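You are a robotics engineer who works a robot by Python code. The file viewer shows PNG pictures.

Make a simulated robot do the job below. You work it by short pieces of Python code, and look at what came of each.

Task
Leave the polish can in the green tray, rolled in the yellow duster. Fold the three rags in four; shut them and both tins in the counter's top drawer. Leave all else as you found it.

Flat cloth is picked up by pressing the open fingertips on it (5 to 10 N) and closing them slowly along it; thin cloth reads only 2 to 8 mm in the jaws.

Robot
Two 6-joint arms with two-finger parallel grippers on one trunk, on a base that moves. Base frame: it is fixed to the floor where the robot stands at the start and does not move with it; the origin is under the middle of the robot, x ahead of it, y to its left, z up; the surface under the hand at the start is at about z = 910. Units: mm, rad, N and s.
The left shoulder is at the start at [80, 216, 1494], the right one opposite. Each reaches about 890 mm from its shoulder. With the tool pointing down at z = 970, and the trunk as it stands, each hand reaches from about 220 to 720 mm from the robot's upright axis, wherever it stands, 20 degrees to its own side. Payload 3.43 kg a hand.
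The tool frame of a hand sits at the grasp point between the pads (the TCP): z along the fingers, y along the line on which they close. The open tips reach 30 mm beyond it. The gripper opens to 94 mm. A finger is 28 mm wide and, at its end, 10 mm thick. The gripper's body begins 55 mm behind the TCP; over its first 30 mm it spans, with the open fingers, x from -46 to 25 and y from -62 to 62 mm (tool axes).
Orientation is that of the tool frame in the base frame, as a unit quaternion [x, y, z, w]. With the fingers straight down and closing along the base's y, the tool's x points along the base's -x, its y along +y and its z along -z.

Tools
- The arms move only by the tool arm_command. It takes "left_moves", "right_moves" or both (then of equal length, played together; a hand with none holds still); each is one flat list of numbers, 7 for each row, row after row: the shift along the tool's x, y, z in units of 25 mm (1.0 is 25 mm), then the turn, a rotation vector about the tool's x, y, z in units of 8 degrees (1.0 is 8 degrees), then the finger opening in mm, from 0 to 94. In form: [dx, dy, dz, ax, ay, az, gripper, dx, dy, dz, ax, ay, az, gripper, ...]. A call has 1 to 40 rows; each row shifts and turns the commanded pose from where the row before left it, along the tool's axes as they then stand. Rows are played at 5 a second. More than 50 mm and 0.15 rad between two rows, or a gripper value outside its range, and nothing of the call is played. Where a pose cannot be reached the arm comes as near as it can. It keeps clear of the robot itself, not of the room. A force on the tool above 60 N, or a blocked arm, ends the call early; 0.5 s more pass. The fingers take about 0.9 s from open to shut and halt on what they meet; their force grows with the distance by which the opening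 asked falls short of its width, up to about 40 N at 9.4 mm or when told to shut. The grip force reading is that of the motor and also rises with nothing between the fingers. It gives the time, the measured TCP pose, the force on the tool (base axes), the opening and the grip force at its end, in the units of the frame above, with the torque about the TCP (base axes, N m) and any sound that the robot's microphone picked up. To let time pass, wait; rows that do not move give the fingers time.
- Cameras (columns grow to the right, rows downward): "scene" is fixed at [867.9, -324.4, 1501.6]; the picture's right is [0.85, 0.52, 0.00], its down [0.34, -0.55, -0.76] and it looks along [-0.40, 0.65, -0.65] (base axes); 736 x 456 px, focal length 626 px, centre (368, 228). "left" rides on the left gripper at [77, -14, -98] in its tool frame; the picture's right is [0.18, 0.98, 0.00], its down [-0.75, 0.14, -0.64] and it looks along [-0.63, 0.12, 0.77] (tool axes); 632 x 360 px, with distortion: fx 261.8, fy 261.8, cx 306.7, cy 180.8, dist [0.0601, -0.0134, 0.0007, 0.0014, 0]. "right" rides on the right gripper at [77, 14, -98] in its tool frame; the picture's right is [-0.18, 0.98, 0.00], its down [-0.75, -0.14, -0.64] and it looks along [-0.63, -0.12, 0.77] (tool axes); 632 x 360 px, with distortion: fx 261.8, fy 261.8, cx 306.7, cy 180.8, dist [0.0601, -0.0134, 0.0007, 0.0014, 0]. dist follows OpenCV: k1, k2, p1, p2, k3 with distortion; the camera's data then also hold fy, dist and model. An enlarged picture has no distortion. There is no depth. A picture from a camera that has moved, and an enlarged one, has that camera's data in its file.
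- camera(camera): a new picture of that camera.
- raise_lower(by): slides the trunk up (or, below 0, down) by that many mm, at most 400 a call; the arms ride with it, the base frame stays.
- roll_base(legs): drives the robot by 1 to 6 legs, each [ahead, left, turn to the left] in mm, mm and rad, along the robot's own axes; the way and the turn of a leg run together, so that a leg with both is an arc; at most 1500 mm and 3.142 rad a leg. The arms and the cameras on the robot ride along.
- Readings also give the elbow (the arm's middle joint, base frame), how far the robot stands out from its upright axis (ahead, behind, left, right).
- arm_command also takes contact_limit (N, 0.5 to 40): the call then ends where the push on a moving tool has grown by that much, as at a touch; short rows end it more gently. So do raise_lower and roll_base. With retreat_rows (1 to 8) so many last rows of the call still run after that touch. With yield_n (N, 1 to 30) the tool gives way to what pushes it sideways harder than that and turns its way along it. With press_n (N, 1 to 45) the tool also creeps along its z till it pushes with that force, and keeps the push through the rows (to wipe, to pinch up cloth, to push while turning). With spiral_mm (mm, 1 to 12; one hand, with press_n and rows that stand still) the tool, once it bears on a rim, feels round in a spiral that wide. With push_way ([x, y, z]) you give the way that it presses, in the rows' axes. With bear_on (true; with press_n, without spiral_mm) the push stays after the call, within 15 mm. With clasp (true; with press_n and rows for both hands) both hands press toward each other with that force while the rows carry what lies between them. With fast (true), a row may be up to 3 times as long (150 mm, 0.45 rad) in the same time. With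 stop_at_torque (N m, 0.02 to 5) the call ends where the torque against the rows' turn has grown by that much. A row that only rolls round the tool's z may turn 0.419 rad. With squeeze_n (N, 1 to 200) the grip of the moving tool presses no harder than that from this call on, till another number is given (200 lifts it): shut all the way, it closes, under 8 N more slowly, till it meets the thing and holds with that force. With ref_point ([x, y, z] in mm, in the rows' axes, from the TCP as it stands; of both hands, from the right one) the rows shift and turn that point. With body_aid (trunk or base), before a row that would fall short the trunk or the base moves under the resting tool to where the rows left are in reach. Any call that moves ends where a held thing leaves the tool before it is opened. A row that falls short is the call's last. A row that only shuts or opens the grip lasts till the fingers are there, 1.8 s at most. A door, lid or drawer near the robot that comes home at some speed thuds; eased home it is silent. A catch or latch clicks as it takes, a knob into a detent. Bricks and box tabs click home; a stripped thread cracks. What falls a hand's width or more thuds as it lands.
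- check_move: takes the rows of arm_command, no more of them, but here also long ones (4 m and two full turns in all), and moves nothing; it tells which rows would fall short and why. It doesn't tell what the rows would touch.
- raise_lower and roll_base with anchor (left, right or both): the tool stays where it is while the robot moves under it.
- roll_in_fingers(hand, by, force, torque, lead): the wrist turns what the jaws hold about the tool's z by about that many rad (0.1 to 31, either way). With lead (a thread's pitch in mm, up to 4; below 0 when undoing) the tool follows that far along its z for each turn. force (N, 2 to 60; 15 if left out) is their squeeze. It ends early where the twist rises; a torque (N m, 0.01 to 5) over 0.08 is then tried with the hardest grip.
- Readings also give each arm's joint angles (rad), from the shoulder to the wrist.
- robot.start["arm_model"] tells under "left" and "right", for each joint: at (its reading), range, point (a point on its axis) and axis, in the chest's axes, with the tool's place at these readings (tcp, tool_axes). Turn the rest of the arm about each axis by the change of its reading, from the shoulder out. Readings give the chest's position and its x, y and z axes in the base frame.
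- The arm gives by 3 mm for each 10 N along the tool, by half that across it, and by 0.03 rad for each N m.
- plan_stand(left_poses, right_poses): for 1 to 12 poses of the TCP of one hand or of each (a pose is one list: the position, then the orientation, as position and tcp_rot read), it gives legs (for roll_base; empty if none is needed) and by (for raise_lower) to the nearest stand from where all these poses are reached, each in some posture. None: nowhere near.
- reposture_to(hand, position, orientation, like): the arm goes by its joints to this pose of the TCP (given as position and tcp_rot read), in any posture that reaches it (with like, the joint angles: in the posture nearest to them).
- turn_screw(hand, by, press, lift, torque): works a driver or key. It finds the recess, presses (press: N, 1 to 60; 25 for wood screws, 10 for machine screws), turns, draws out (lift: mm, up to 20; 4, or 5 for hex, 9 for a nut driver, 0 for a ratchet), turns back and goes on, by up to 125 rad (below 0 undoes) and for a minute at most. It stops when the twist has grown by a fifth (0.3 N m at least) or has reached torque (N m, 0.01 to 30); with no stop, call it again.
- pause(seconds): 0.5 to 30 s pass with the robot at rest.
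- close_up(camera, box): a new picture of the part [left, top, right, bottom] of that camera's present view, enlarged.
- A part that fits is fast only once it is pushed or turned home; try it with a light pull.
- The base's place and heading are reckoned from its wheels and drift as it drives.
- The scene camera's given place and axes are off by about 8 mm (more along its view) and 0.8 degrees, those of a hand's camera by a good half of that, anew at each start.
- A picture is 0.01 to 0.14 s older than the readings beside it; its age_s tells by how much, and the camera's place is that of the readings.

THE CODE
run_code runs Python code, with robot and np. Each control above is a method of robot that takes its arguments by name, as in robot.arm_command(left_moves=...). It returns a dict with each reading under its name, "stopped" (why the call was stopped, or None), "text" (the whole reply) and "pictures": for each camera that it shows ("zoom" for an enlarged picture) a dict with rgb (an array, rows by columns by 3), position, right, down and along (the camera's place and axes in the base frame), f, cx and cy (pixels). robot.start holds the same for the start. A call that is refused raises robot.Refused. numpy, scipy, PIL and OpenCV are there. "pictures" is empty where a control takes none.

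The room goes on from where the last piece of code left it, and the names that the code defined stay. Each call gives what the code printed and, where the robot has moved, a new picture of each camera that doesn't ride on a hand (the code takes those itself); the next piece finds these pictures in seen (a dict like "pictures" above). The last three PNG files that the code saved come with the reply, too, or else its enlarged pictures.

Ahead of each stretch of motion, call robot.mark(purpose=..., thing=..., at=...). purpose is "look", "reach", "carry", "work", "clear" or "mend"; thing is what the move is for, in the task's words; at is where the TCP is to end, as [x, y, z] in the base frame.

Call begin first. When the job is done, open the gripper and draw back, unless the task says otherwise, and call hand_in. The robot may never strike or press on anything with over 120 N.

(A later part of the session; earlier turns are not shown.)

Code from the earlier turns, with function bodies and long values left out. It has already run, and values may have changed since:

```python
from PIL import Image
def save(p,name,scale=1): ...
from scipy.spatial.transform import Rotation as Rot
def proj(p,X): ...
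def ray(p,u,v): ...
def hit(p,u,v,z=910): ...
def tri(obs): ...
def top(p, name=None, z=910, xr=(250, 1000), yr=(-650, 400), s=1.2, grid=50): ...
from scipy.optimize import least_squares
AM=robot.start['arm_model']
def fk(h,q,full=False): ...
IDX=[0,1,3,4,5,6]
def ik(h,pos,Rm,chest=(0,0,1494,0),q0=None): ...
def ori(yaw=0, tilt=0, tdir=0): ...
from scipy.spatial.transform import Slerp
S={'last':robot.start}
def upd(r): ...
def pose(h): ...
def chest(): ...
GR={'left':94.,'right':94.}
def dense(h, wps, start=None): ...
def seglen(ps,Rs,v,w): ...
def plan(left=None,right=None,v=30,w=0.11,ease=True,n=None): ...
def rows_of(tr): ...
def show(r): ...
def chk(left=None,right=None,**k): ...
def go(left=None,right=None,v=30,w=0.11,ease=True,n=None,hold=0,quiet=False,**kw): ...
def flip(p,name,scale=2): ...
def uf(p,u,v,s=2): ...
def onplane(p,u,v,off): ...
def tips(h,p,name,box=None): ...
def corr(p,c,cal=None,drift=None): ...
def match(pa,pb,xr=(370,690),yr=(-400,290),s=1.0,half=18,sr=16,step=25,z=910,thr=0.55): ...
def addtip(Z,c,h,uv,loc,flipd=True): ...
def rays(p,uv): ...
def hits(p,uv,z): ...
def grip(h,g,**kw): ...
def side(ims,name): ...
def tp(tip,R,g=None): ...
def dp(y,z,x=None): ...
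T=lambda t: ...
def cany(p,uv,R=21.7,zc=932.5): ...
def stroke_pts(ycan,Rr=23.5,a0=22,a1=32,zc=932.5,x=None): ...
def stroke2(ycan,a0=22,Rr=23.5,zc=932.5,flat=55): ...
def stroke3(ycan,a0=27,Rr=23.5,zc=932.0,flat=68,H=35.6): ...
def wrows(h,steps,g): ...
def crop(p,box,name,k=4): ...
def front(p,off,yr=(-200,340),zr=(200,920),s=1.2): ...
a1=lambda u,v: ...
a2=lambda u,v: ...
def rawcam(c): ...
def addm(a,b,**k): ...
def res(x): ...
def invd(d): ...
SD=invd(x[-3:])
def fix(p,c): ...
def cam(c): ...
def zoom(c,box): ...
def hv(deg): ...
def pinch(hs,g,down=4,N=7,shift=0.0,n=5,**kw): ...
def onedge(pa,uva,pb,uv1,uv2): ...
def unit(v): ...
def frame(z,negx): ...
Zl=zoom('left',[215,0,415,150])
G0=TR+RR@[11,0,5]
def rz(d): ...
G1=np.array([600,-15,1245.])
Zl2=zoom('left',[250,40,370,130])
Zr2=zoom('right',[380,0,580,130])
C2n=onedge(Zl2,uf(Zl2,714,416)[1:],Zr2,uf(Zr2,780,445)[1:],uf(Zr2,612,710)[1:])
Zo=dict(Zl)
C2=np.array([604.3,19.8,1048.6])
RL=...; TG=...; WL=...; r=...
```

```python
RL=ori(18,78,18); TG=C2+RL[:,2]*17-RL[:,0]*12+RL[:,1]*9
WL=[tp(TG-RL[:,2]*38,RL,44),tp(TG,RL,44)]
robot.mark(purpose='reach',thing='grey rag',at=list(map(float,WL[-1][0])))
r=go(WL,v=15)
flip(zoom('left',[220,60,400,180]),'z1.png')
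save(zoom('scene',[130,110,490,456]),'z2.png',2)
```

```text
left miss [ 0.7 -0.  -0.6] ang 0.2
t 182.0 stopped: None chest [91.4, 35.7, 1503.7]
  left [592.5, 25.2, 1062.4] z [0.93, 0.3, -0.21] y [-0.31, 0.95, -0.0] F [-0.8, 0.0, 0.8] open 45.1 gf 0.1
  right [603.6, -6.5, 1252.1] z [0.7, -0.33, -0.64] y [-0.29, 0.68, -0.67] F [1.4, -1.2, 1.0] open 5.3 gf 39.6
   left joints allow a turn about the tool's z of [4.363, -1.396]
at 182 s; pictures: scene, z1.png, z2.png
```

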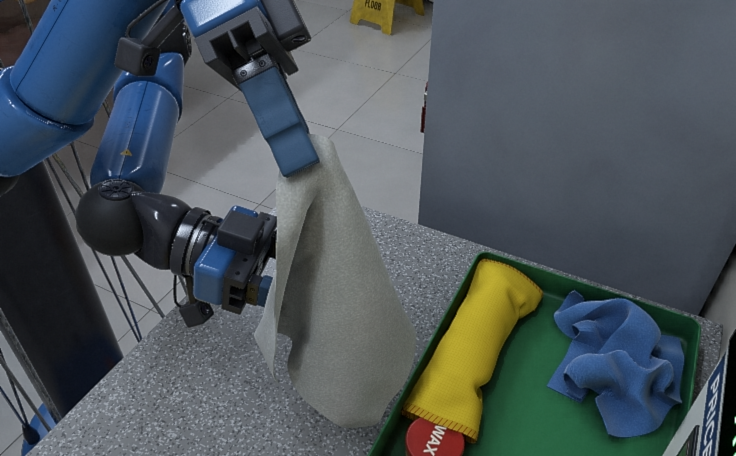

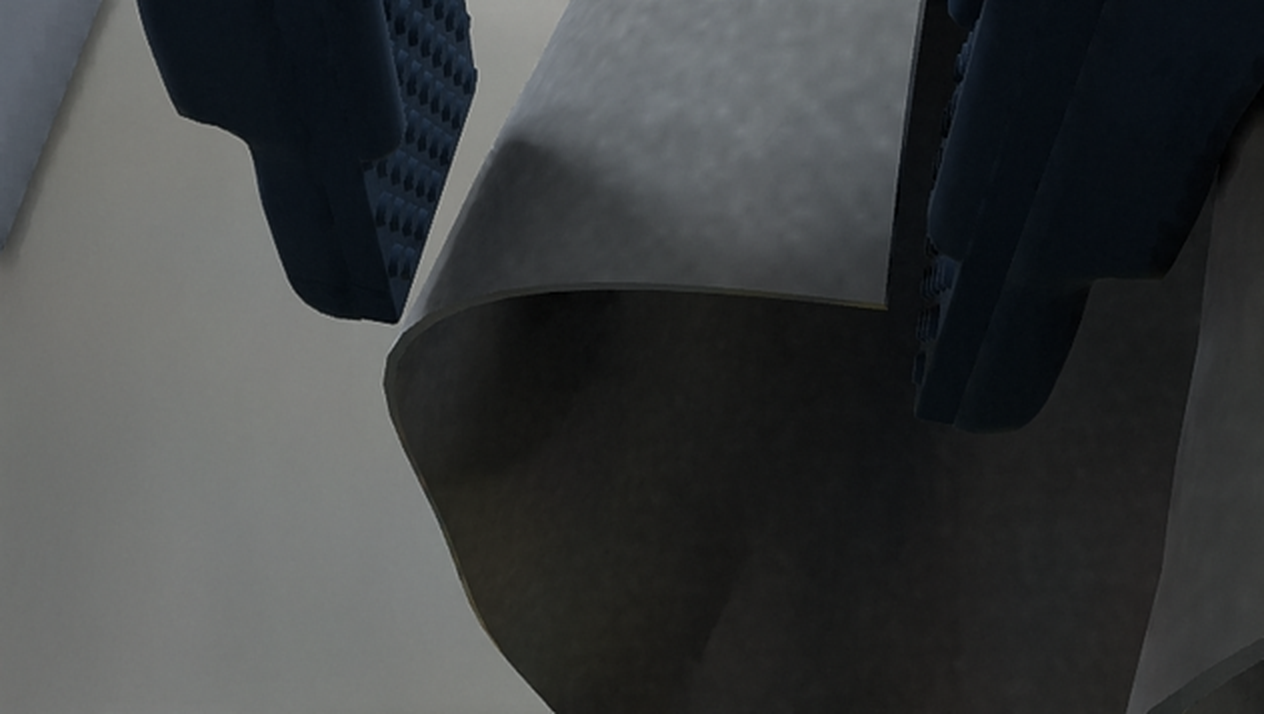

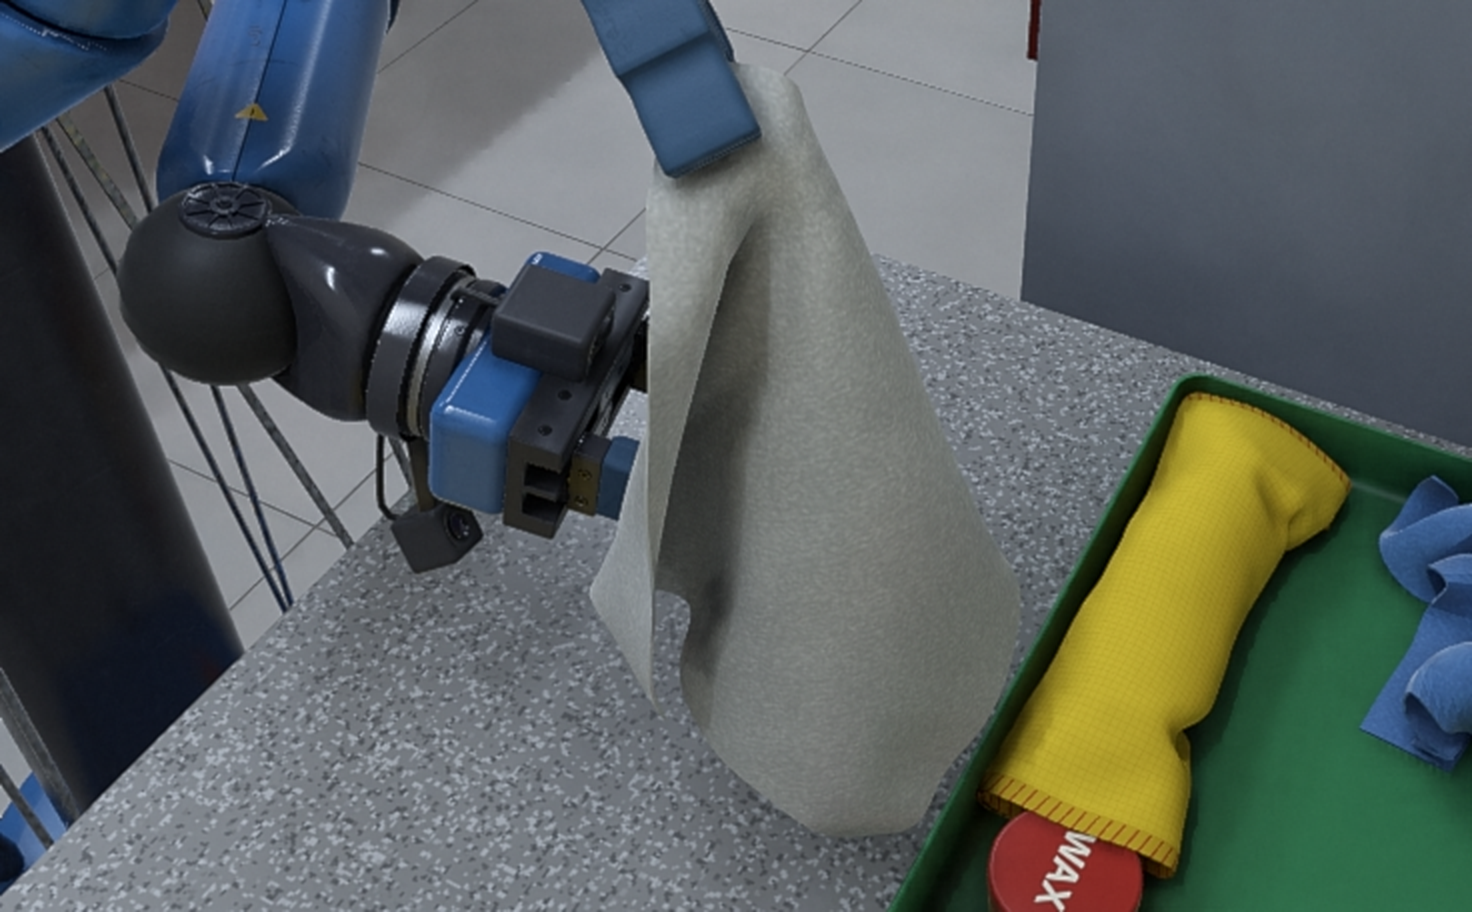

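```python
Zl2=zoom('left',[220,60,400,180]); flip(Zl2,'z1.png')
Zr2=zoom('right',[380,0,580,130]); flip(Zr2,'z2.png')
```

```text
at 184 s; pictures: z1.png, z2.png
```

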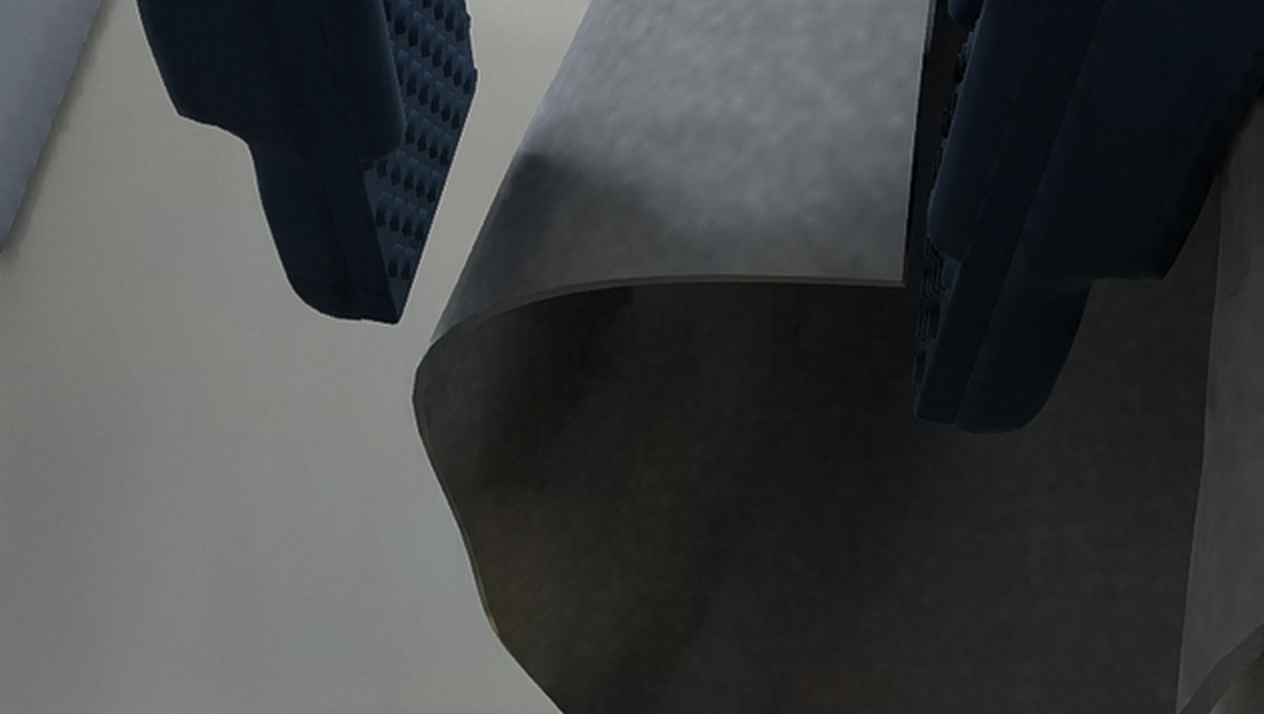

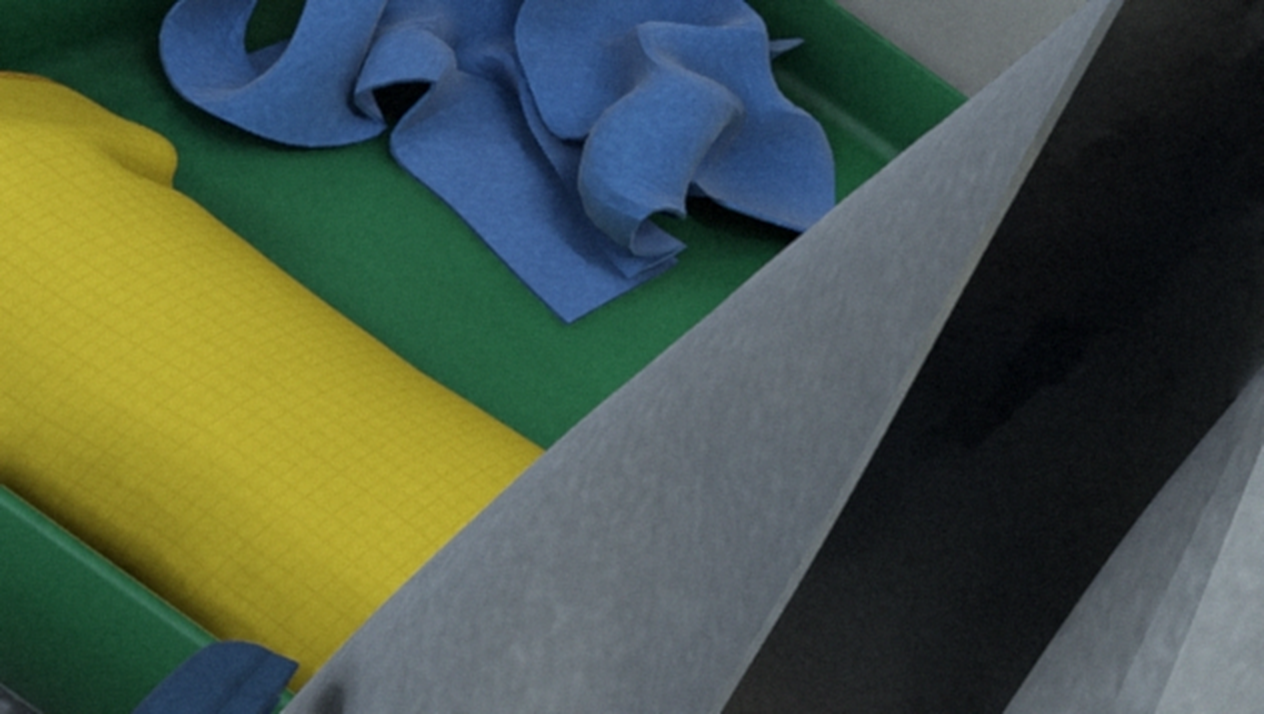

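```python
r=onedge(Zl2,uf(Zl2,904,285)[1:],Zr2,uf(Zr2,880,445)[1:],uf(Zr2,725,710)[1:])
print(r)
print(pose('left'))
```

```text
[ 706.    33.7 1082.8]
(array([ 592.5,   25.2, 1062.4]), array([[-0.2, -0.3,  0.9],
       [-0.1,  1. ,  0.3],
       [-1. , -0. , -0.2]]))
at 184 s; pictures: none, as the robot has not moved
```

```python
np.set_printoptions(precision=2,suppress=True)
pl=cam('left'); pr=cam('right'); ps=cam('scene')
a=Image.fromarray(pl['rgb'][::-1,::-1]).resize((948,540),Image.LANCZOS); b=Image.fromarray(pr['rgb'][::-1,::-1]).resize((948,540),Image.LANCZOS)
I=Image.new('RGB',(948,1080)); I.paste(a,(0,0)); I.paste(b,(0,540)); I.save('a.png')
save(ps,'b.png',1.5)
Zl2=zoom('left',[220,60,400,180]); flip(Zl2,'c.png')
print(pose('left'),pose('right'))
print(proj(ps,pose('left')[0][None]),proj(ps,pose('right')[0][None]))
```

```text
(array([ 592.5,   25.2, 1062.4]), array([[-0.2 , -0.31,  0.93],
       [-0.07,  0.95,  0.3 ],
       [-0.98, -0.  , -0.21]])) (array([ 603.6,   -6.5, 1252.1]), array([[-0.65, -0.29,  0.7 ],
       [-0.65,  0.68, -0.33],
       [-0.38, -0.67, -0.64]]))
[[314.76 283.14]] [[288.44 136.9 ]]
at 184 s; pictures: a.png, b.png, c.png
```

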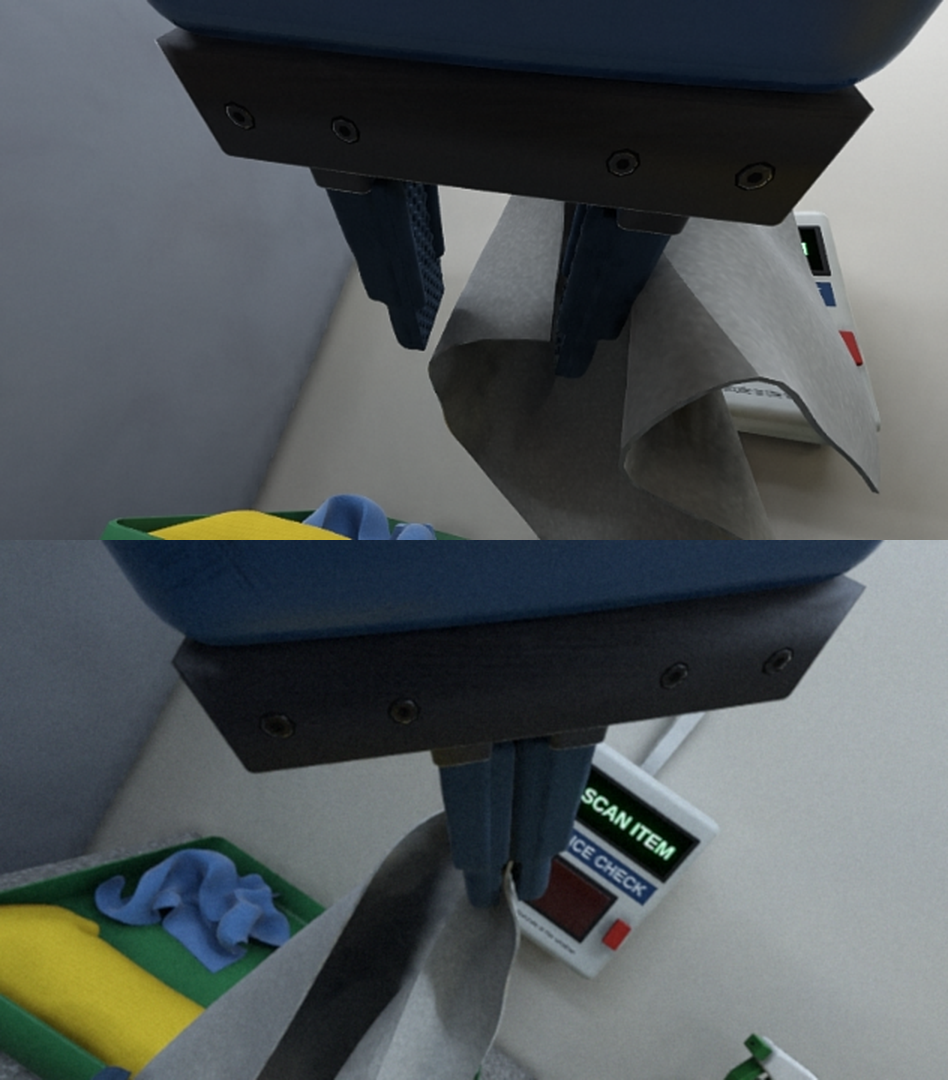

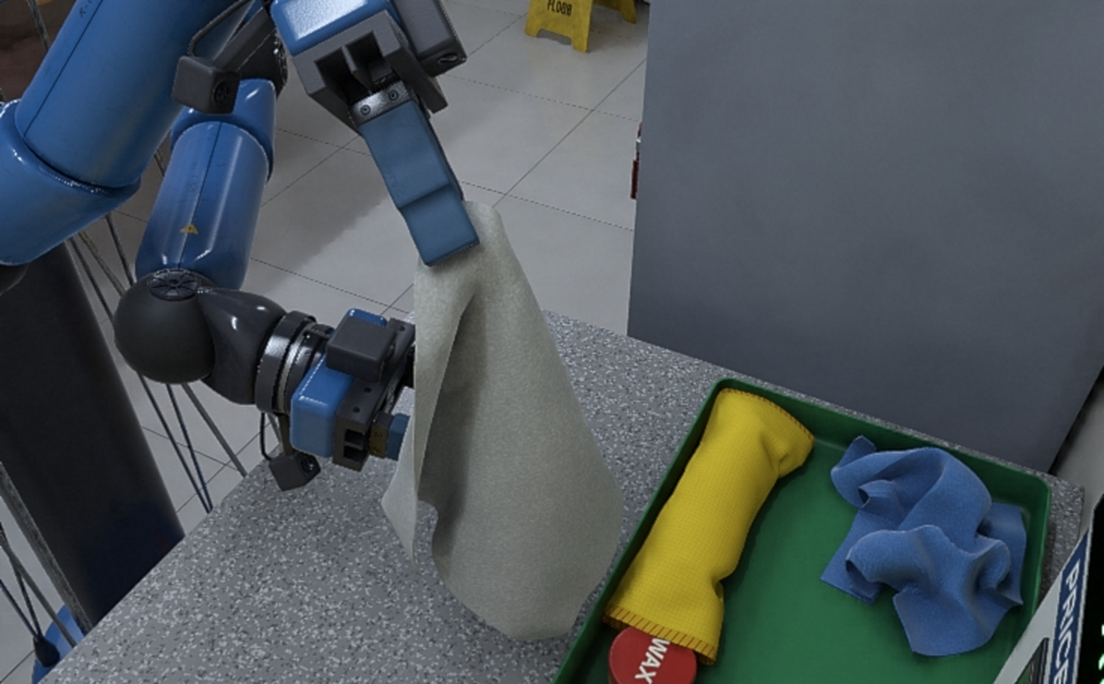

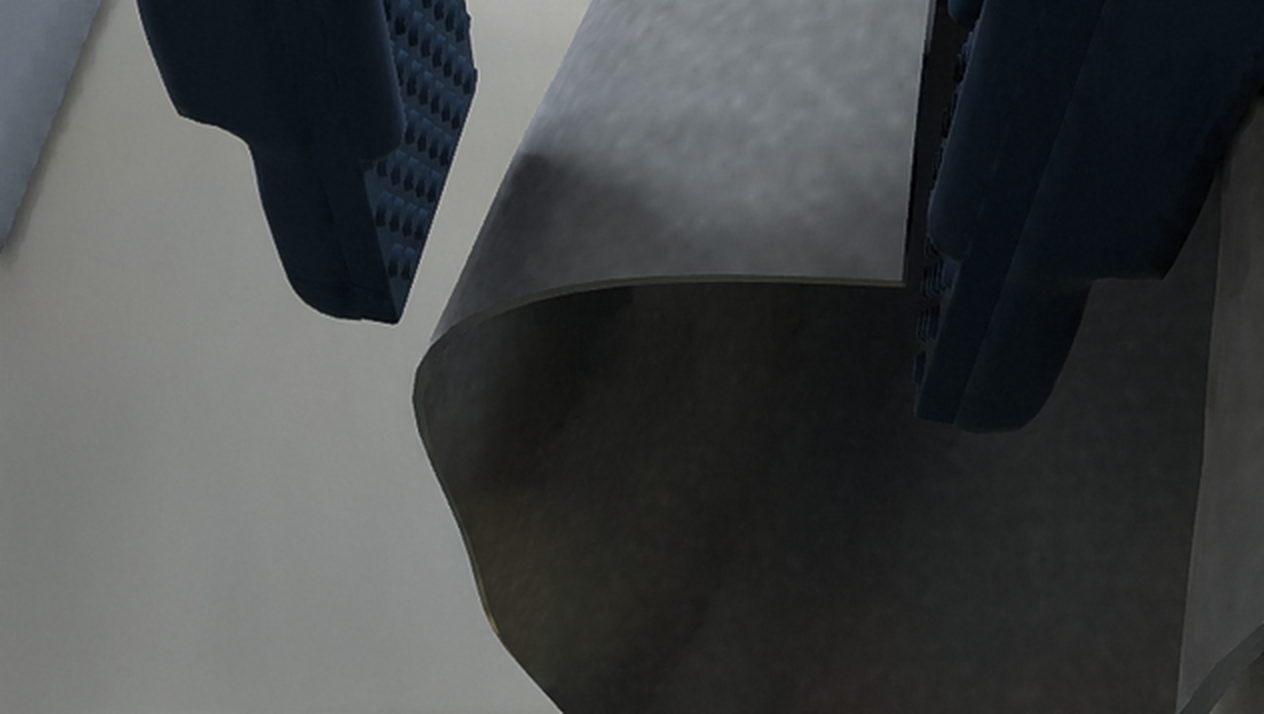

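```python
pL,RL=pose('left'); pR,RR=pose('right')
d=ray(Zl2,*uf(Zl2,904,285)[1:]); o=Zl2['position']
cR=pR+RR@np.array([0,0,5.])
for t in range(110,200,10):
    q=o+d*t; print(t,q.round(1),(RL.T@(q-pL)).round(1),round(np.linalg.norm(q-cR),1), proj(pr,q[None]).round(0), proj(ps,q[None]).round(0))
Zr3=zoom('right',[200,0,420,130]); flip(Zr3,'a.png'); flip(Zr2,'b.png')
Zs=zoom('scene',[230,190,390,400]); save(Zs,'c.png',1.5)
```

```text
110 [ 589.9    4.6 1043.1] [ 20.7 -18.7  -4.7] 206.9 [[ 541. -124.]] [[302. 309.]]
120 [ 599.1    6.9 1046.3] [ 15.7 -19.4   3.9] 203.4 [[525. -98.]] [[310. 309.]]
130 [ 608.3    9.2 1049.4] [ 10.6 -20.1  12.5] 200.3 [[510. -75.]] [[319. 309.]]
140 [ 617.5   11.6 1052.6] [  5.6 -20.8  21.1] 197.6 [[497. -54.]] [[328. 309.]]
150 [ 626.7   13.9 1055.7] [  0.6 -21.4  29.7] 195.4 [[485. -35.]] [[338. 309.]]
160 [ 635.9   16.2 1058.9] [ -4.5 -22.1  38.3] 193.7 [[474. -18.]] [[347. 309.]]
170 [ 645.1   18.5 1062. ] [ -9.5 -22.8  47. ] 192.6 [[465.  -2.]] [[357. 309.]]
180 [ 654.3   20.8 1065.2] [-14.5 -23.5  55.6] 191.9 [[456.  12.]] [[366. 309.]]
190 [ 663.5   23.1 1068.3] [-19.6 -24.2  64.2] 191.8 [[447.  25.]] [[376. 309.]]
at 184 s; pictures: a.png, b.png, c.png
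```

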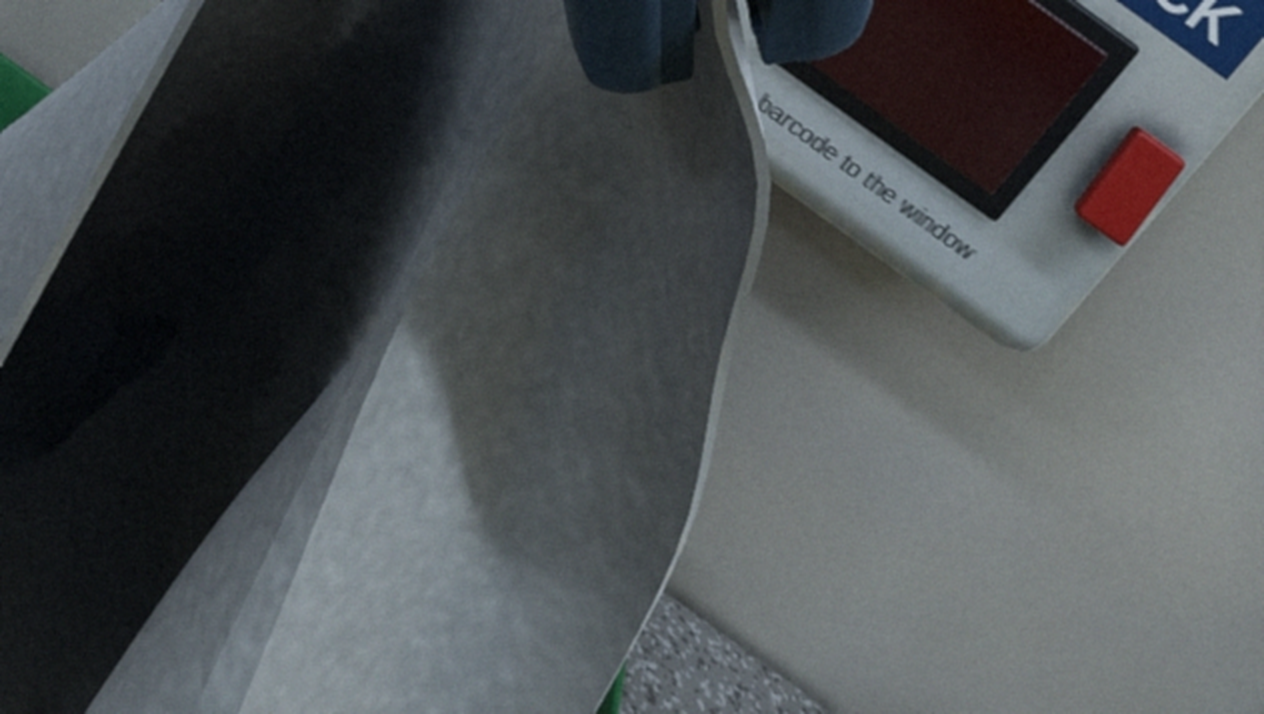

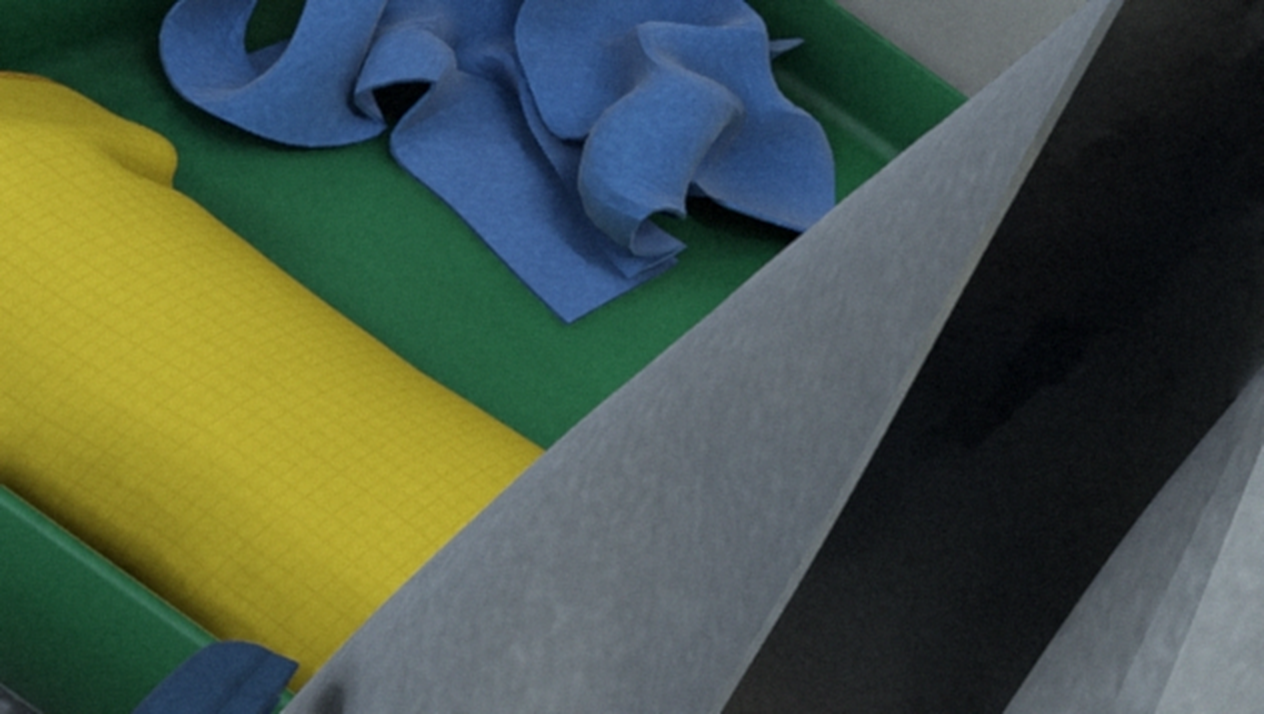

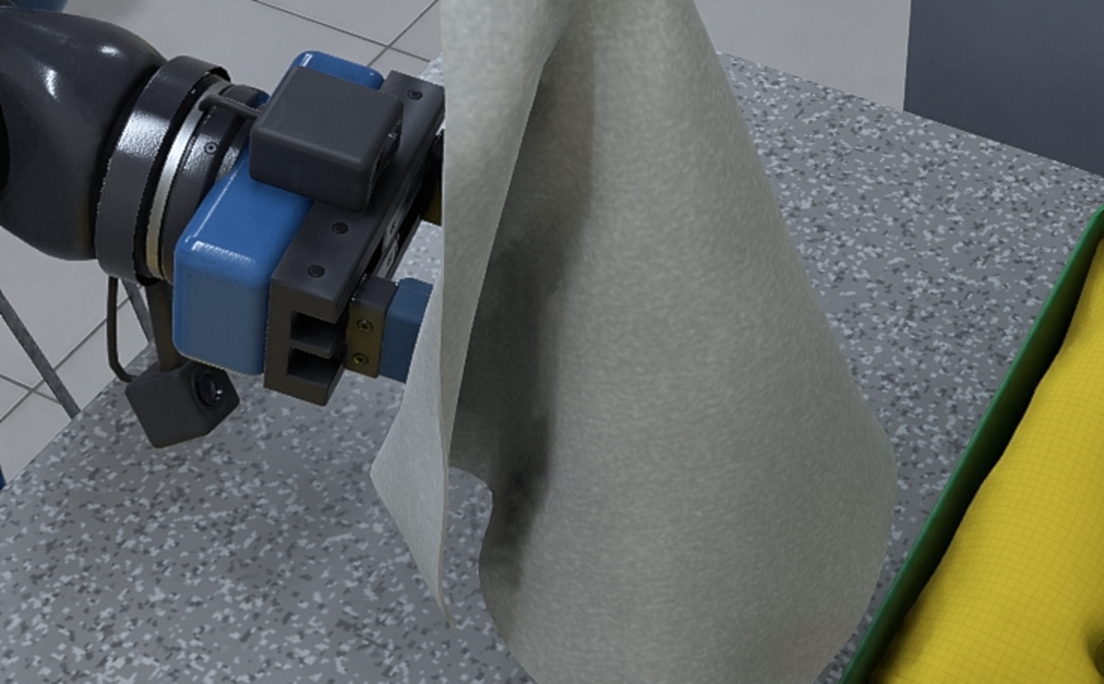

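```python
robot.mark(purpose='reach',thing='grey rag, second corner',at=[float(x) for x in pL+RL@np.array([0,-17,3])])
rows=[]
for k in range(1,6): rows+=[0,-17/5/25,3/5/25,0,0,0,float(44*(1-k/5))]
rows+=[0,0,0,0,0,0,0]
r=upd(robot.arm_command(left_moves=rows)); GR['left']=0.; show(r)
Zl2=zoom('left',[220,60,400,180]); flip(Zl2,'c.png')
```

```text
t 185.0 stopped: None chest [91.4, 35.7, 1503.7]
  left [600.0, 10.0, 1061.6] z [0.93, 0.31, -0.21] y [-0.31, 0.95, -0.0] F [-0.3, 2.5, 1.7] open 2.0 gf 39.9
  right [603.5, -6.5, 1252.1] z [0.7, -0.33, -0.64] y [-0.29, 0.68, -0.67] F [1.4, -1.2, 0.9] open 5.3 gf 39.8
   left joints allow a turn about the tool's z of [4.363, -1.396]
at 185 s; pictures: scene, c.png
```

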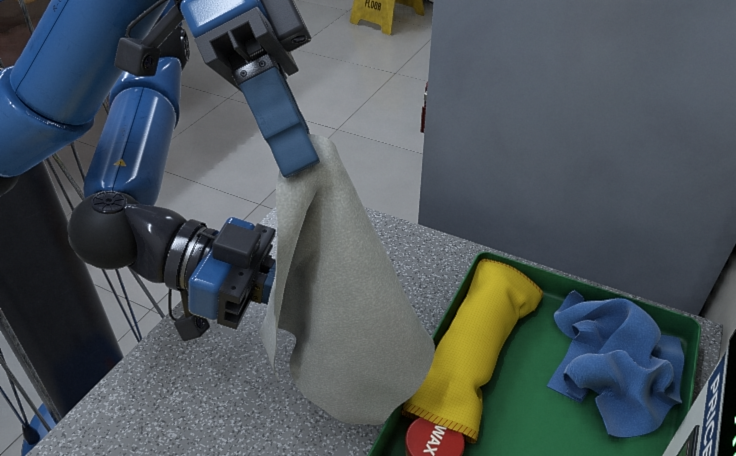

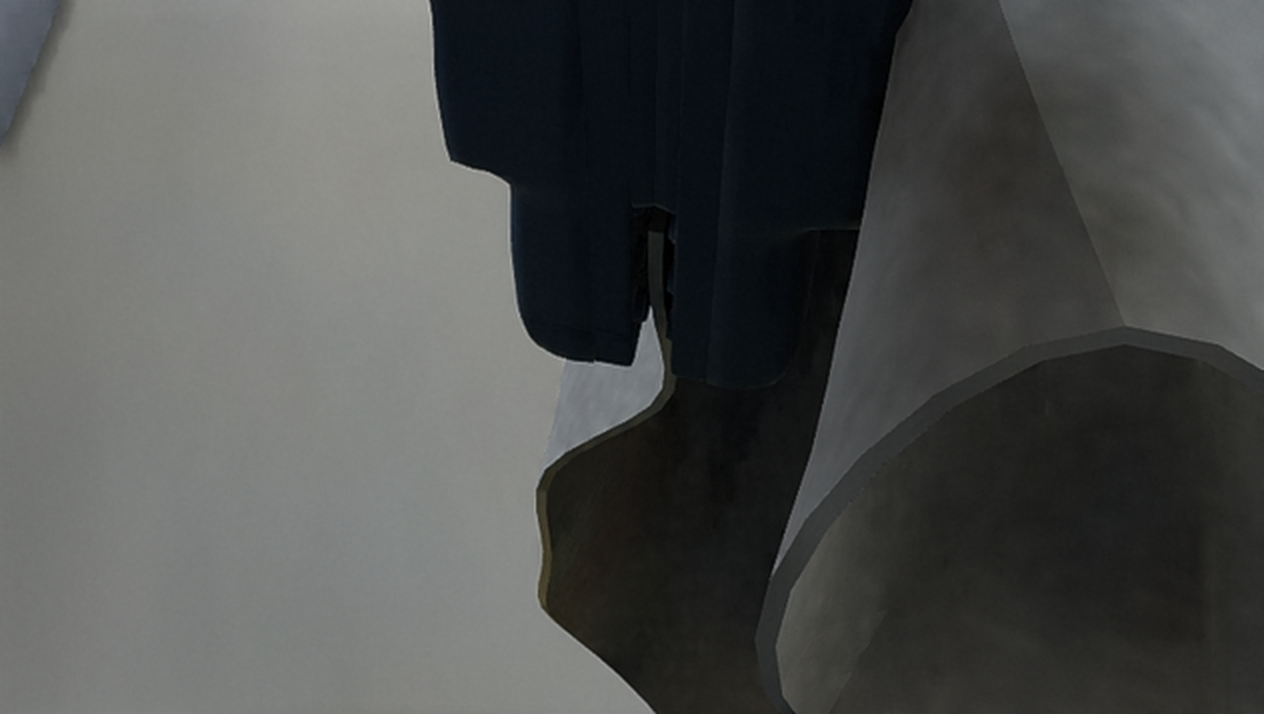

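```python
EX=hv(3.9); EY=hv(93.9); O=np.array([372.3,0,0])
def C(a,b,z): return O+a*EX+b*EY+np.array([0,0,z])
qL=S['last']['left_joint angles']; qR=S['last']['right_joint angles']
def test(h,pos,R,ch,q0):
    q,e,el=ik(h,pos,R,ch,q0); 
    sh=np.array(ch[:3])+rz(np.degrees(ch[3]))@np.array([80,216 if h=='left' else -216,0])
    print(' ',h,np.round(pos),'err %.0f'%e,q[[0,1,3,4,5,6]].round(2),'el',el.round(),'reach %.0f'%np.linalg.norm(pos-205*R[:,2]-sh)); return q
for ch in [(91,36,1504,0),(40,120,1504,0),(0,130,1470,0),(40,60,1490,0.3)]:
    print(ch)
    ql=[0,0,0,1.7,0,-1.9,0]; qr=[0,0,0,1.7,0,-1.9,-2.5]
    for b,z,t in [(60,1130,0),(280,990,0),(130,925,30)]:
        Rl=ori(4,t,94); Rr=ori(184,t,94)
        ql=test('left',*tp(C(-18,b,z),Rl)[:2],ch,ql); qr=test('right',*tp(C(169,b,z),Rr)[:2],ch,qr)
```

```text
(91, 36, 1504, 0)
  left [ 350.   59. 1160.] err 64 [-0.82 -0.27  2.55  0.   -2.01  0.89] el [ 128.  297. 1145.] reach 298
  right [ 537.   71. 1160.] err 54 [-0.6   0.28  1.94  0.   -2.01 -2.61] el [ 283. -102. 1167.] reach 465
  left [ 335.  278. 1020.] err 0 [ 0.16 -0.52  2.38  0.   -1.86 -0.09] el [  24.  228. 1171.] reach 325
  right [ 522.  291. 1020.] err 0 [-0.93  0.73  0.85  0.   -1.58 -2.28] el [ 332.   36. 1259.] reach 650
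  left [347. 114. 951.] err 14 [-0.91 -0.18  1.82 -0.32 -2.01  0.89] el [ 153.  274. 1141.] reach 482
  right [533. 126. 951.] err 0 [-0.5   0.19  1.42  0.48 -1.39 -2.74] el [ 261. -130. 1155.] reach 565
(40, 120, 1504, 0)
  left [ 350.   59. 1160.] err 66 [-0.88  0.02  2.26  0.   -2.01  0.95] el [ 148.  302. 1143.] reach 386
  right [ 537.   71. 1160.] err 53 [-0.38  0.3   1.92  0.   -2.01 -2.83] el [ 252.  -43. 1169.] reach 470
  left [ 335.  278. 1020.] err 0 [-0.26 -0.35  2.27  0.   -1.92  0.33] el [  35.  358. 1151.] reach 357
  right [ 522.  291. 1020.] err 0 [-0.77  0.61  1.07  0.   -1.68 -2.45] el [ 291.   69. 1229.] reach 624
  left [347. 114. 951.] err 12 [-0.94  0.11  1.51 -0.3  -2.01  0.93] el [ 164.  275. 1148.] reach 549
  right [533. 126. 951.] err 0 [-0.28  0.23  1.36  0.51 -1.48 -2.95] el [ 234.  -63. 1160.] reach 576
(0, 130, 1470, 0)
  left [ 350.   59. 1160.] err 80 [-0.81  0.13  2.22  0.   -2.01  0.88] el [ 137.  285. 1116.] reach 408
  right [ 537.   71. 1160.] err 62 [-0.33  0.42  1.83  0.   -2.01 -2.88] el [ 252.  -26. 1155.] reach 494
  left [ 335.  278. 1020.] err 9 [-0.26 -0.22  2.26  0.   -2.01  0.33] el [  38.  357. 1108.] reach 360
  right [ 522.  291. 1020.] err 0 [-0.71  0.7   1.02  0.   -1.71 -2.51] el [ 279.   84. 1216.] reach 630
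  left [347. 114. 951.] err 25 [-0.88  0.18  1.5  -0.35 -2.01  0.84] el [ 144.  268. 1120.] reach 551
  right [533. 126. 951.] err 0 [-0.23  0.33  1.32  0.52 -1.56 -2.96] el [ 229.  -50. 1140.] reach 584
(40, 60, 1490, 0.3)
  left [ 350.   59. 1160.] err 72 [-0.96  0.07  2.24  0.   -2.01  0.73] el [ 102.  251. 1131.] reach 397
  right [ 537.   71. 1160.] err 68 [-0.2   0.16  2.13  0.   -2.01 -2.71] el [ 264.  -77. 1139.] reach 425
  left [ 335.  278. 1020.] err 0 [-0.34 -0.16  2.16  0.   -2.    0.11] el [  31.  290. 1127.] reach 388
  right [ 522.  291. 1020.] err 0 [-0.58  0.54  1.23  0.   -1.77 -2.33] el [ 319.   45. 1198.] reach 598
  left [347. 114. 951.] err 4 [-1.05  0.14  1.51 -0.39 -2.01  0.71] el [ 117.  230. 1137.] reach 547
  right [533. 126. 951.] err 0 [-0.09  0.09  1.58  0.5  -1.51 -2.82] el [ 244.  -96. 1133.] reach 531
at 185 s; pictures: none, as the robot has not moved
```

```python
def soft(h,tip,R,ch,q0,wt=(0.35,1,1),mg=0.06):
    # nearest feasible orientation with the fingertip at tip; turning about tool x is cheap
    Rc=rz(np.degrees(ch[3])); p=Rc.T@(np.array(tip,float)-np.array(ch[:3])); Rr=Rc.T@R; m=AM[h]; q=np.array(q0,float)
    lo=np.array([m['range'][i][0] for i in IDX])+mg; hi=np.array([m['range'][i][1] for i in IDX])-mg; lo[2]=0.55
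    def f(x):
        qq=q.copy();qq[IDX]=x;T,A=fk(h,qq)
        return np.r_[3*(T+30*A[:,2]-p),20*np.array(wt)*Rot.from_matrix(Rr.T@A).as_rotvec()]
    s=least_squares(f,np.clip(q[IDX],lo+1e-4,hi-1e-4),bounds=(lo,hi),max_nfev=100); q[IDX]=s.x
    T,A=fk(h,q); return Rc@A,q,np.degrees(Rot.from_matrix(Rr.T@A).as_rotvec()),np.linalg.norm(s.fun[:3])/3
def pq(pos,R): return [float(x) for x in pos]+[float(x) for x in Rot.from_matrix(R).as_quat()]
for ch in [(91,36,1504,0),(20,80,1504,0),(-30,80,1480,0)]:
    print(ch); ql=[0,0,0,1.7,0,-1.9,0]; qr=[0,0,0,1.7,0,-1.9,-2.5]
    for b,z,t in [(30,1130,0),(260,990,0),(115,925,20)]:
        Rl,ql,dl,el=soft('left',C(-18,b,z),ori(4,t,94),ch,ql); Rr,qr,dr,er=soft('right',C(169,b,z),ori(184,t,94),ch,qr)
        print(b,z,dl.round(),round(el),ql[IDX].round(2),'|',dr.round(),round(er),qr[IDX].round(2))
    for a,z,t in [(-10,915,60),(60,1010,10),(110,925,-25)]:
        R=ori(-86,t,4); test('left',*tp(C(a,141,z),R)[:2],ch,qL if t>30 else [0,0,0,1.7,0,-1.9,1.5])
L=[pq(*tp(C(a,141,z),ori(-86,t,4))[:2]) for a,z,t in [(-30,925,60),(-10,915,60),(60,1010,10),(110,925,-10)]]
print(robot.plan_stand(left_poses=L)['text'])
for uv in [(0,456),(25,456),(200,456),(370,456),(0,300)]: print(uv,hit(ps,*uv,910))
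```

```text
(91, 36, 1504, 0)
30 1130 [38.  7.  2.] 0 [-0.37 -0.26  2.51  0.71 -1.95  0.77] | [34.  6.  2.] 0 [-0.25  0.16  2.09  0.6  -1.95 -2.62]
260 990 [-0.  0. -0.] 0 [ 0.04 -0.52  2.38  0.   -1.85  0.03] | [ 0.  0. -0.] 0 [-0.91  0.67  0.97  0.   -1.63 -2.3 ]
115 925 [ 2. -0. -0.] 0 [-0.86 -0.22  1.93 -0.2  -1.95  0.88] | [-0. -0.  0.] 0 [-0.55  0.21  1.44  0.31 -1.49 -2.66]
  left [327. 138. 930.] err 0 [-1.74 -0.55  1.77 -1.   -1.59  0.42] el [ 197.  408. 1176.] reach 489
  left [ 417.  144. 1040.] err 0 [-0.48 -0.29  2.28 -0.09 -1.84 -1.05] el [ 111.  282. 1146.] reach 354
  left [485. 149. 952.] err 11 [-0.24  0.14  1.49  0.15 -2.01 -1.22] el [ 256.  231. 1151.] reach 551
(20, 80, 1504, 0)
30 1130 [29. -3. -1.] 0 [-0.58 -0.03  2.37  0.39 -1.95  0.88] | [33.  7.  2.] 0 [-0.11  0.3   1.89  0.62 -1.95 -2.76]
260 990 [ 0. -0. -0.] 0 [-0.16 -0.3   2.23  0.   -1.93  0.23] | [0. 0. 0.] 0 [-0.76  0.73  0.85  0.   -1.58 -2.45]
115 925 [ 1. -0. -0.] 0 [-0.8   0.01  1.69 -0.23 -1.95  0.81] | [0. 0. 0.] 0 [-0.39  0.34  1.25  0.33 -1.48 -2.83]
  left [327. 138. 930.] err 0 [-1.28 -0.43  1.71 -1.1  -1.24  0.15] el [  67.  407. 1159.] reach 504
  left [ 417.  144. 1040.] err 0 [-0.5  -0.05  2.06 -0.1  -1.86 -1.04] el [ 116.  287. 1140.] reach 415
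  left [485. 149. 952.] err 0 [-0.29  0.4   1.13  0.16 -1.95 -1.18] el [ 269.  245. 1185.] reach 613
(-30, 80, 1480, 0)
30 1130 [34. -3. -1.] 0 [-0.45  0.08  2.3   0.51 -1.95  0.83] | [34.  6.  2.] 0 [-0.09  0.46  1.73  0.64 -1.95 -2.77]
260 990 [ 5. -4. -0.] 0 [-0.06 -0.19  2.21  0.09 -1.95  0.17] | [0. 0. 0.] 0 [-0.71  0.92  0.56  0.   -1.48 -2.5 ]
115 925 [ 5. -1. -0.] 0 [-0.69  0.08  1.7  -0.22 -1.95  0.69] | [-0. -0.  0.] 0 [-0.36  0.49  1.09  0.34 -1.49 -2.87]
  left [327. 138. 930.] err 0 [-1.04 -0.4   1.77 -1.08 -1.07 -0.05] el [  -5.  388. 1132.] reach 489
  left [ 417.  144. 1040.] err 0 [-0.43  0.09  1.98 -0.09 -1.91 -1.1 ] el [ 113.  266. 1123.] reach 437
  left [485. 149. 952.] err 0 [-0.26  0.57  0.94  0.15 -1.92 -1.22] el [ 268.  237. 1194.] reach 639
legs: [[-75.0, -75.0, 0.0]]
by: 0.0
(0, 456) [ 368.21 -227.2   910.  ]
(25, 456) [ 389.91 -213.85  910.  ]
(200, 456) [ 541.97 -120.32  910.  ]
(370, 456) [689.83 -29.38 910.  ]
(0, 300) [175.67 -94.41 910.  ]
at 186 s; pictures: scene
```

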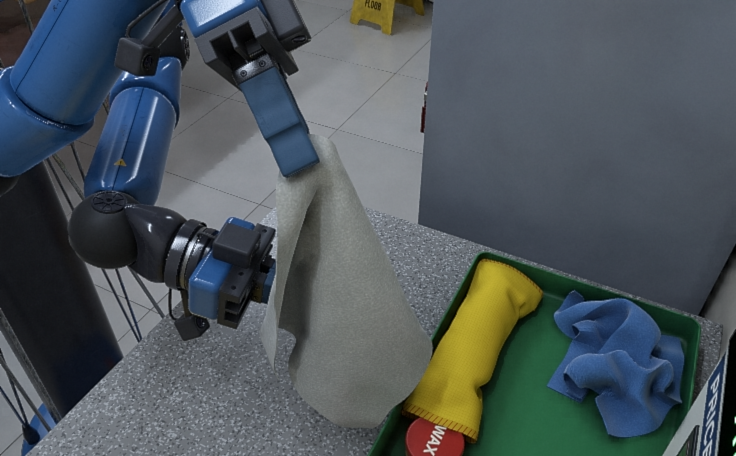

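```python
robot.mark(purpose='carry',thing='grey rag',at=[525,-33,1252])
r=upd(robot.roll_base(legs=[[-75,-25,0]])); show(r)
def CH():
    l=S['last']; return tuple(l['chest position'])+(float(np.arctan2(l['chest axes'][0][1],l['chest axes'][0][0])),)
pL,RL=pose('left'); pR,RR=pose('right')
RlF=ori(4,28,-70); RrF=ori(184,33,80)
def slerp(A,B,t): return Slerp([0,1],Rot.from_matrix([A,B]))(t).as_matrix()
cl=np.array([0,0,10.]); cr=np.array([0,0,5.])
m0=(pL+RL@cl+pR+RR@cr)/2; d0=unit(pR+RR@cr-pL-RL@cl); m1=C(76,15,1152)
Lw=[];Rw=[]
for t in (0.25,0.5,0.75,1):
    ang=np.arccos(d0@EX); d=(np.sin((1-t)*ang)*d0+np.sin(t*ang)*EX)/np.sin(ang)
    m=m0+(m1-m0)*t+np.array([0,0,12*np.sin(np.pi*t)])
    A=slerp(RL,RlF,t); B=slerp(RR,RrF,t)
    Lw.append((m-d*91-A@cl,A,0)); Rw.append((m+d*91-B@cr,B,0)); print(Lw[-1][0],A[:,2],-A[:,0],Rw[-1][0],B[:,2],-B[:,0])
chk(Lw,Rw)
```

```text
t 187.4 stopped: None chest [8.5, 8.0, 1503.7]
  left [519.6, -17.9, 1064.4] z [0.93, 0.31, -0.2] y [-0.31, 0.95, -0.0] F [0.8, 1.7, 2.1] open 2.0 gf 40.2
  right [521.7, -33.8, 1254.9] z [0.7, -0.32, -0.63] y [-0.29, 0.69, -0.67] F [-0.3, -2.5, 0.1] open 5.3 gf 40.0
[ 464.78   -8.38 1084.91] [ 0.86  0.13 -0.49] [0.47 0.17 0.87] [ 536.77  -20.6  1251.57] [ 0.8   0.01 -0.61] [0.17 0.96 0.23]
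[ 416.31    0.77 1108.86] [ 0.7  -0.07 -0.72] [0.71 0.21 0.67] [ 547.45   -6.77 1234.57] [ 0.69  0.33 -0.64] [-0.4   0.92  0.05]
[ 378.67    9.53 1135.08] [ 0.45 -0.26 -0.85] [0.89 0.18 0.42] [ 548.88    8.09 1200.59] [ 0.42  0.53 -0.73] [-0.84  0.54 -0.09]
[ 354.71   18.36 1160.83] [ 0.16 -0.44 -0.88] [0.99 0.1  0.13] [ 537.42   23.64 1156.19] [ 0.09  0.54 -0.84] [-0.99 -0.03 -0.13]
24 rows: left hand would fall short: row 4, 5, 6, 7, 8 (row 4: the arm would meet the other arm; short by 4.0 mm and 0.017 rad; another posture of the arm reaches the last pose; with body_aid the robot looks for a place from which the rows are in reach)
at 188 s; pictures: scene
```

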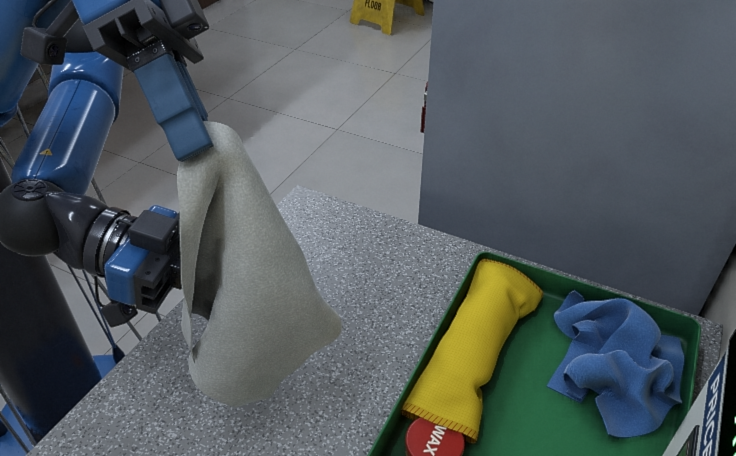

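```python
Lw=[];Rw=[]
for t,dy in ((0.25,-0.3),(0.5,-0.42),(0.75,-0.28),(1,0)):
    ang=np.arccos(d0@EX); d=(np.sin((1-t)*ang)*d0+np.sin(t*ang)*EX)/np.sin(ang); d=unit(d+np.array([0,dy,0]))
    m=m0+(m1-m0)*t+np.array([0,0,12*np.sin(np.pi*t)])
    A=rz({0.25:-20,0.5:-24,0.75:-14,1:0}[t])@slerp(RL,RlF,t); B=slerp(RR,RrF,t)
    Lw.append((m-d*91-A@cl,A,0)); Rw.append((m+d*91-B@cr,B,0))
r=chk(Lw,Rw)
```

```text
24 rows: every row is in reach
at 191 s; pictures: scene
```

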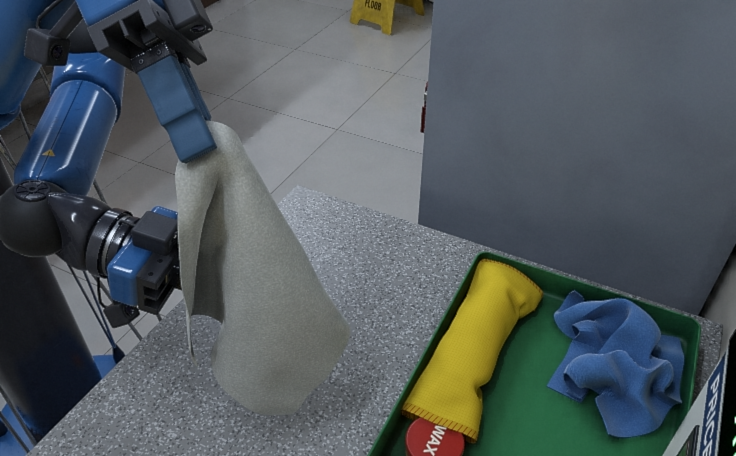

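```python
robot.mark(purpose='carry',thing='grey rag',at=[float(x) for x in Rw[-1][0]])
r=go(Lw,Rw)
r=upd(robot.pause(2.0))
def both(name='a.png',s=1.5):
    global pl,pr
    pl=cam('left'); pr=cam('right')
    W,H=int(632*s),int(360*s)
    I=Image.new('RGB',(W,2*H)); I.paste(Image.fromarray(pl['rgb'][::-1,::-1]).resize((W,H),Image.LANCZOS),(0,0)); I.paste(Image.fromarray(pr['rgb'][::-1,::-1]).resize((W,H),Image.LANCZOS),(0,H)); I.save(name)
both()
```

```text
left miss [ 5.1  2.3 -2.2] ang 0.4
right miss [ 5.   2.2 -2.7] ang 0.4
t 196.4 stopped: None chest [15.4, 9.9, 1503.7]
  left [359.8, 20.7, 1158.6] z [0.15, -0.45, -0.88] y [-0.03, 0.89, -0.45] F [0.9, 0.4, -0.5] open 2.0 gf 39.1
  right [542.4, 25.8, 1153.5] z [0.09, 0.54, -0.84] y [0.09, -0.84, -0.53] F [1.5, -2.7, 0.1] open 5.1 gf 40.2
   left joints allow a turn about the tool's z of [3.665, -2.269]
   right joints allow a turn about the tool's z of [5.585, -0.175]
Traceback (most recent call last):
  File "code97", line 3, in <module>
    r=upd(robot.pause(2.0))
          ~~~~~~~~~~~^^^^^
TypeError: Robot.__getattr__.<locals>.call() takes 0 positional arguments but 1 was given
at 196 s; pictures: scene
```

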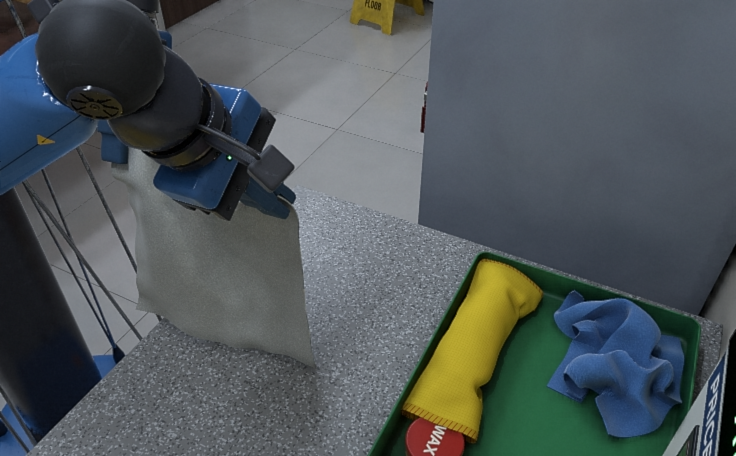

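```python
def both(name='a.png',s=1.5):
    global pl,pr
    pl=cam('left'); pr=cam('right')
    W,H=int(632*s),int(360*s)
    I=Image.new('RGB',(W,2*H)); I.paste(Image.fromarray(pl['rgb'][::-1,::-1]).resize((W,H),Image.LANCZOS),(0,0)); I.paste(Image.fromarray(pr['rgb'][::-1,::-1]).resize((W,H),Image.LANCZOS),(0,H)); I.save(name)
r=upd(robot.pause(seconds=1.5))
both(); ps=cam('scene'); Zs=zoom('scene',[80,130,360,400]); save(Zs,'b.png',1.5)
for h,p in (('left',pl),('right',pr)):
    for nm,(a,b) in (('scene->hand',(ps,p)),):
        m=match(a,b,xr=(370,690),yr=(-300,290)); 
        if m: D=np.array([x[2] for x in m]); print(h,len(m),np.median(D,0),D.std(0))
print(SD)
```

```text
left 73 [ 0.17 -0.46  0.  ] [0.1  0.25 0.  ]
right 68 [-0.47 -0.1   0.  ] [0.45 0.24 0.  ]
[-0.74  0.68  1.49]
at 199 s; pictures: scene, a.png, b.png
```

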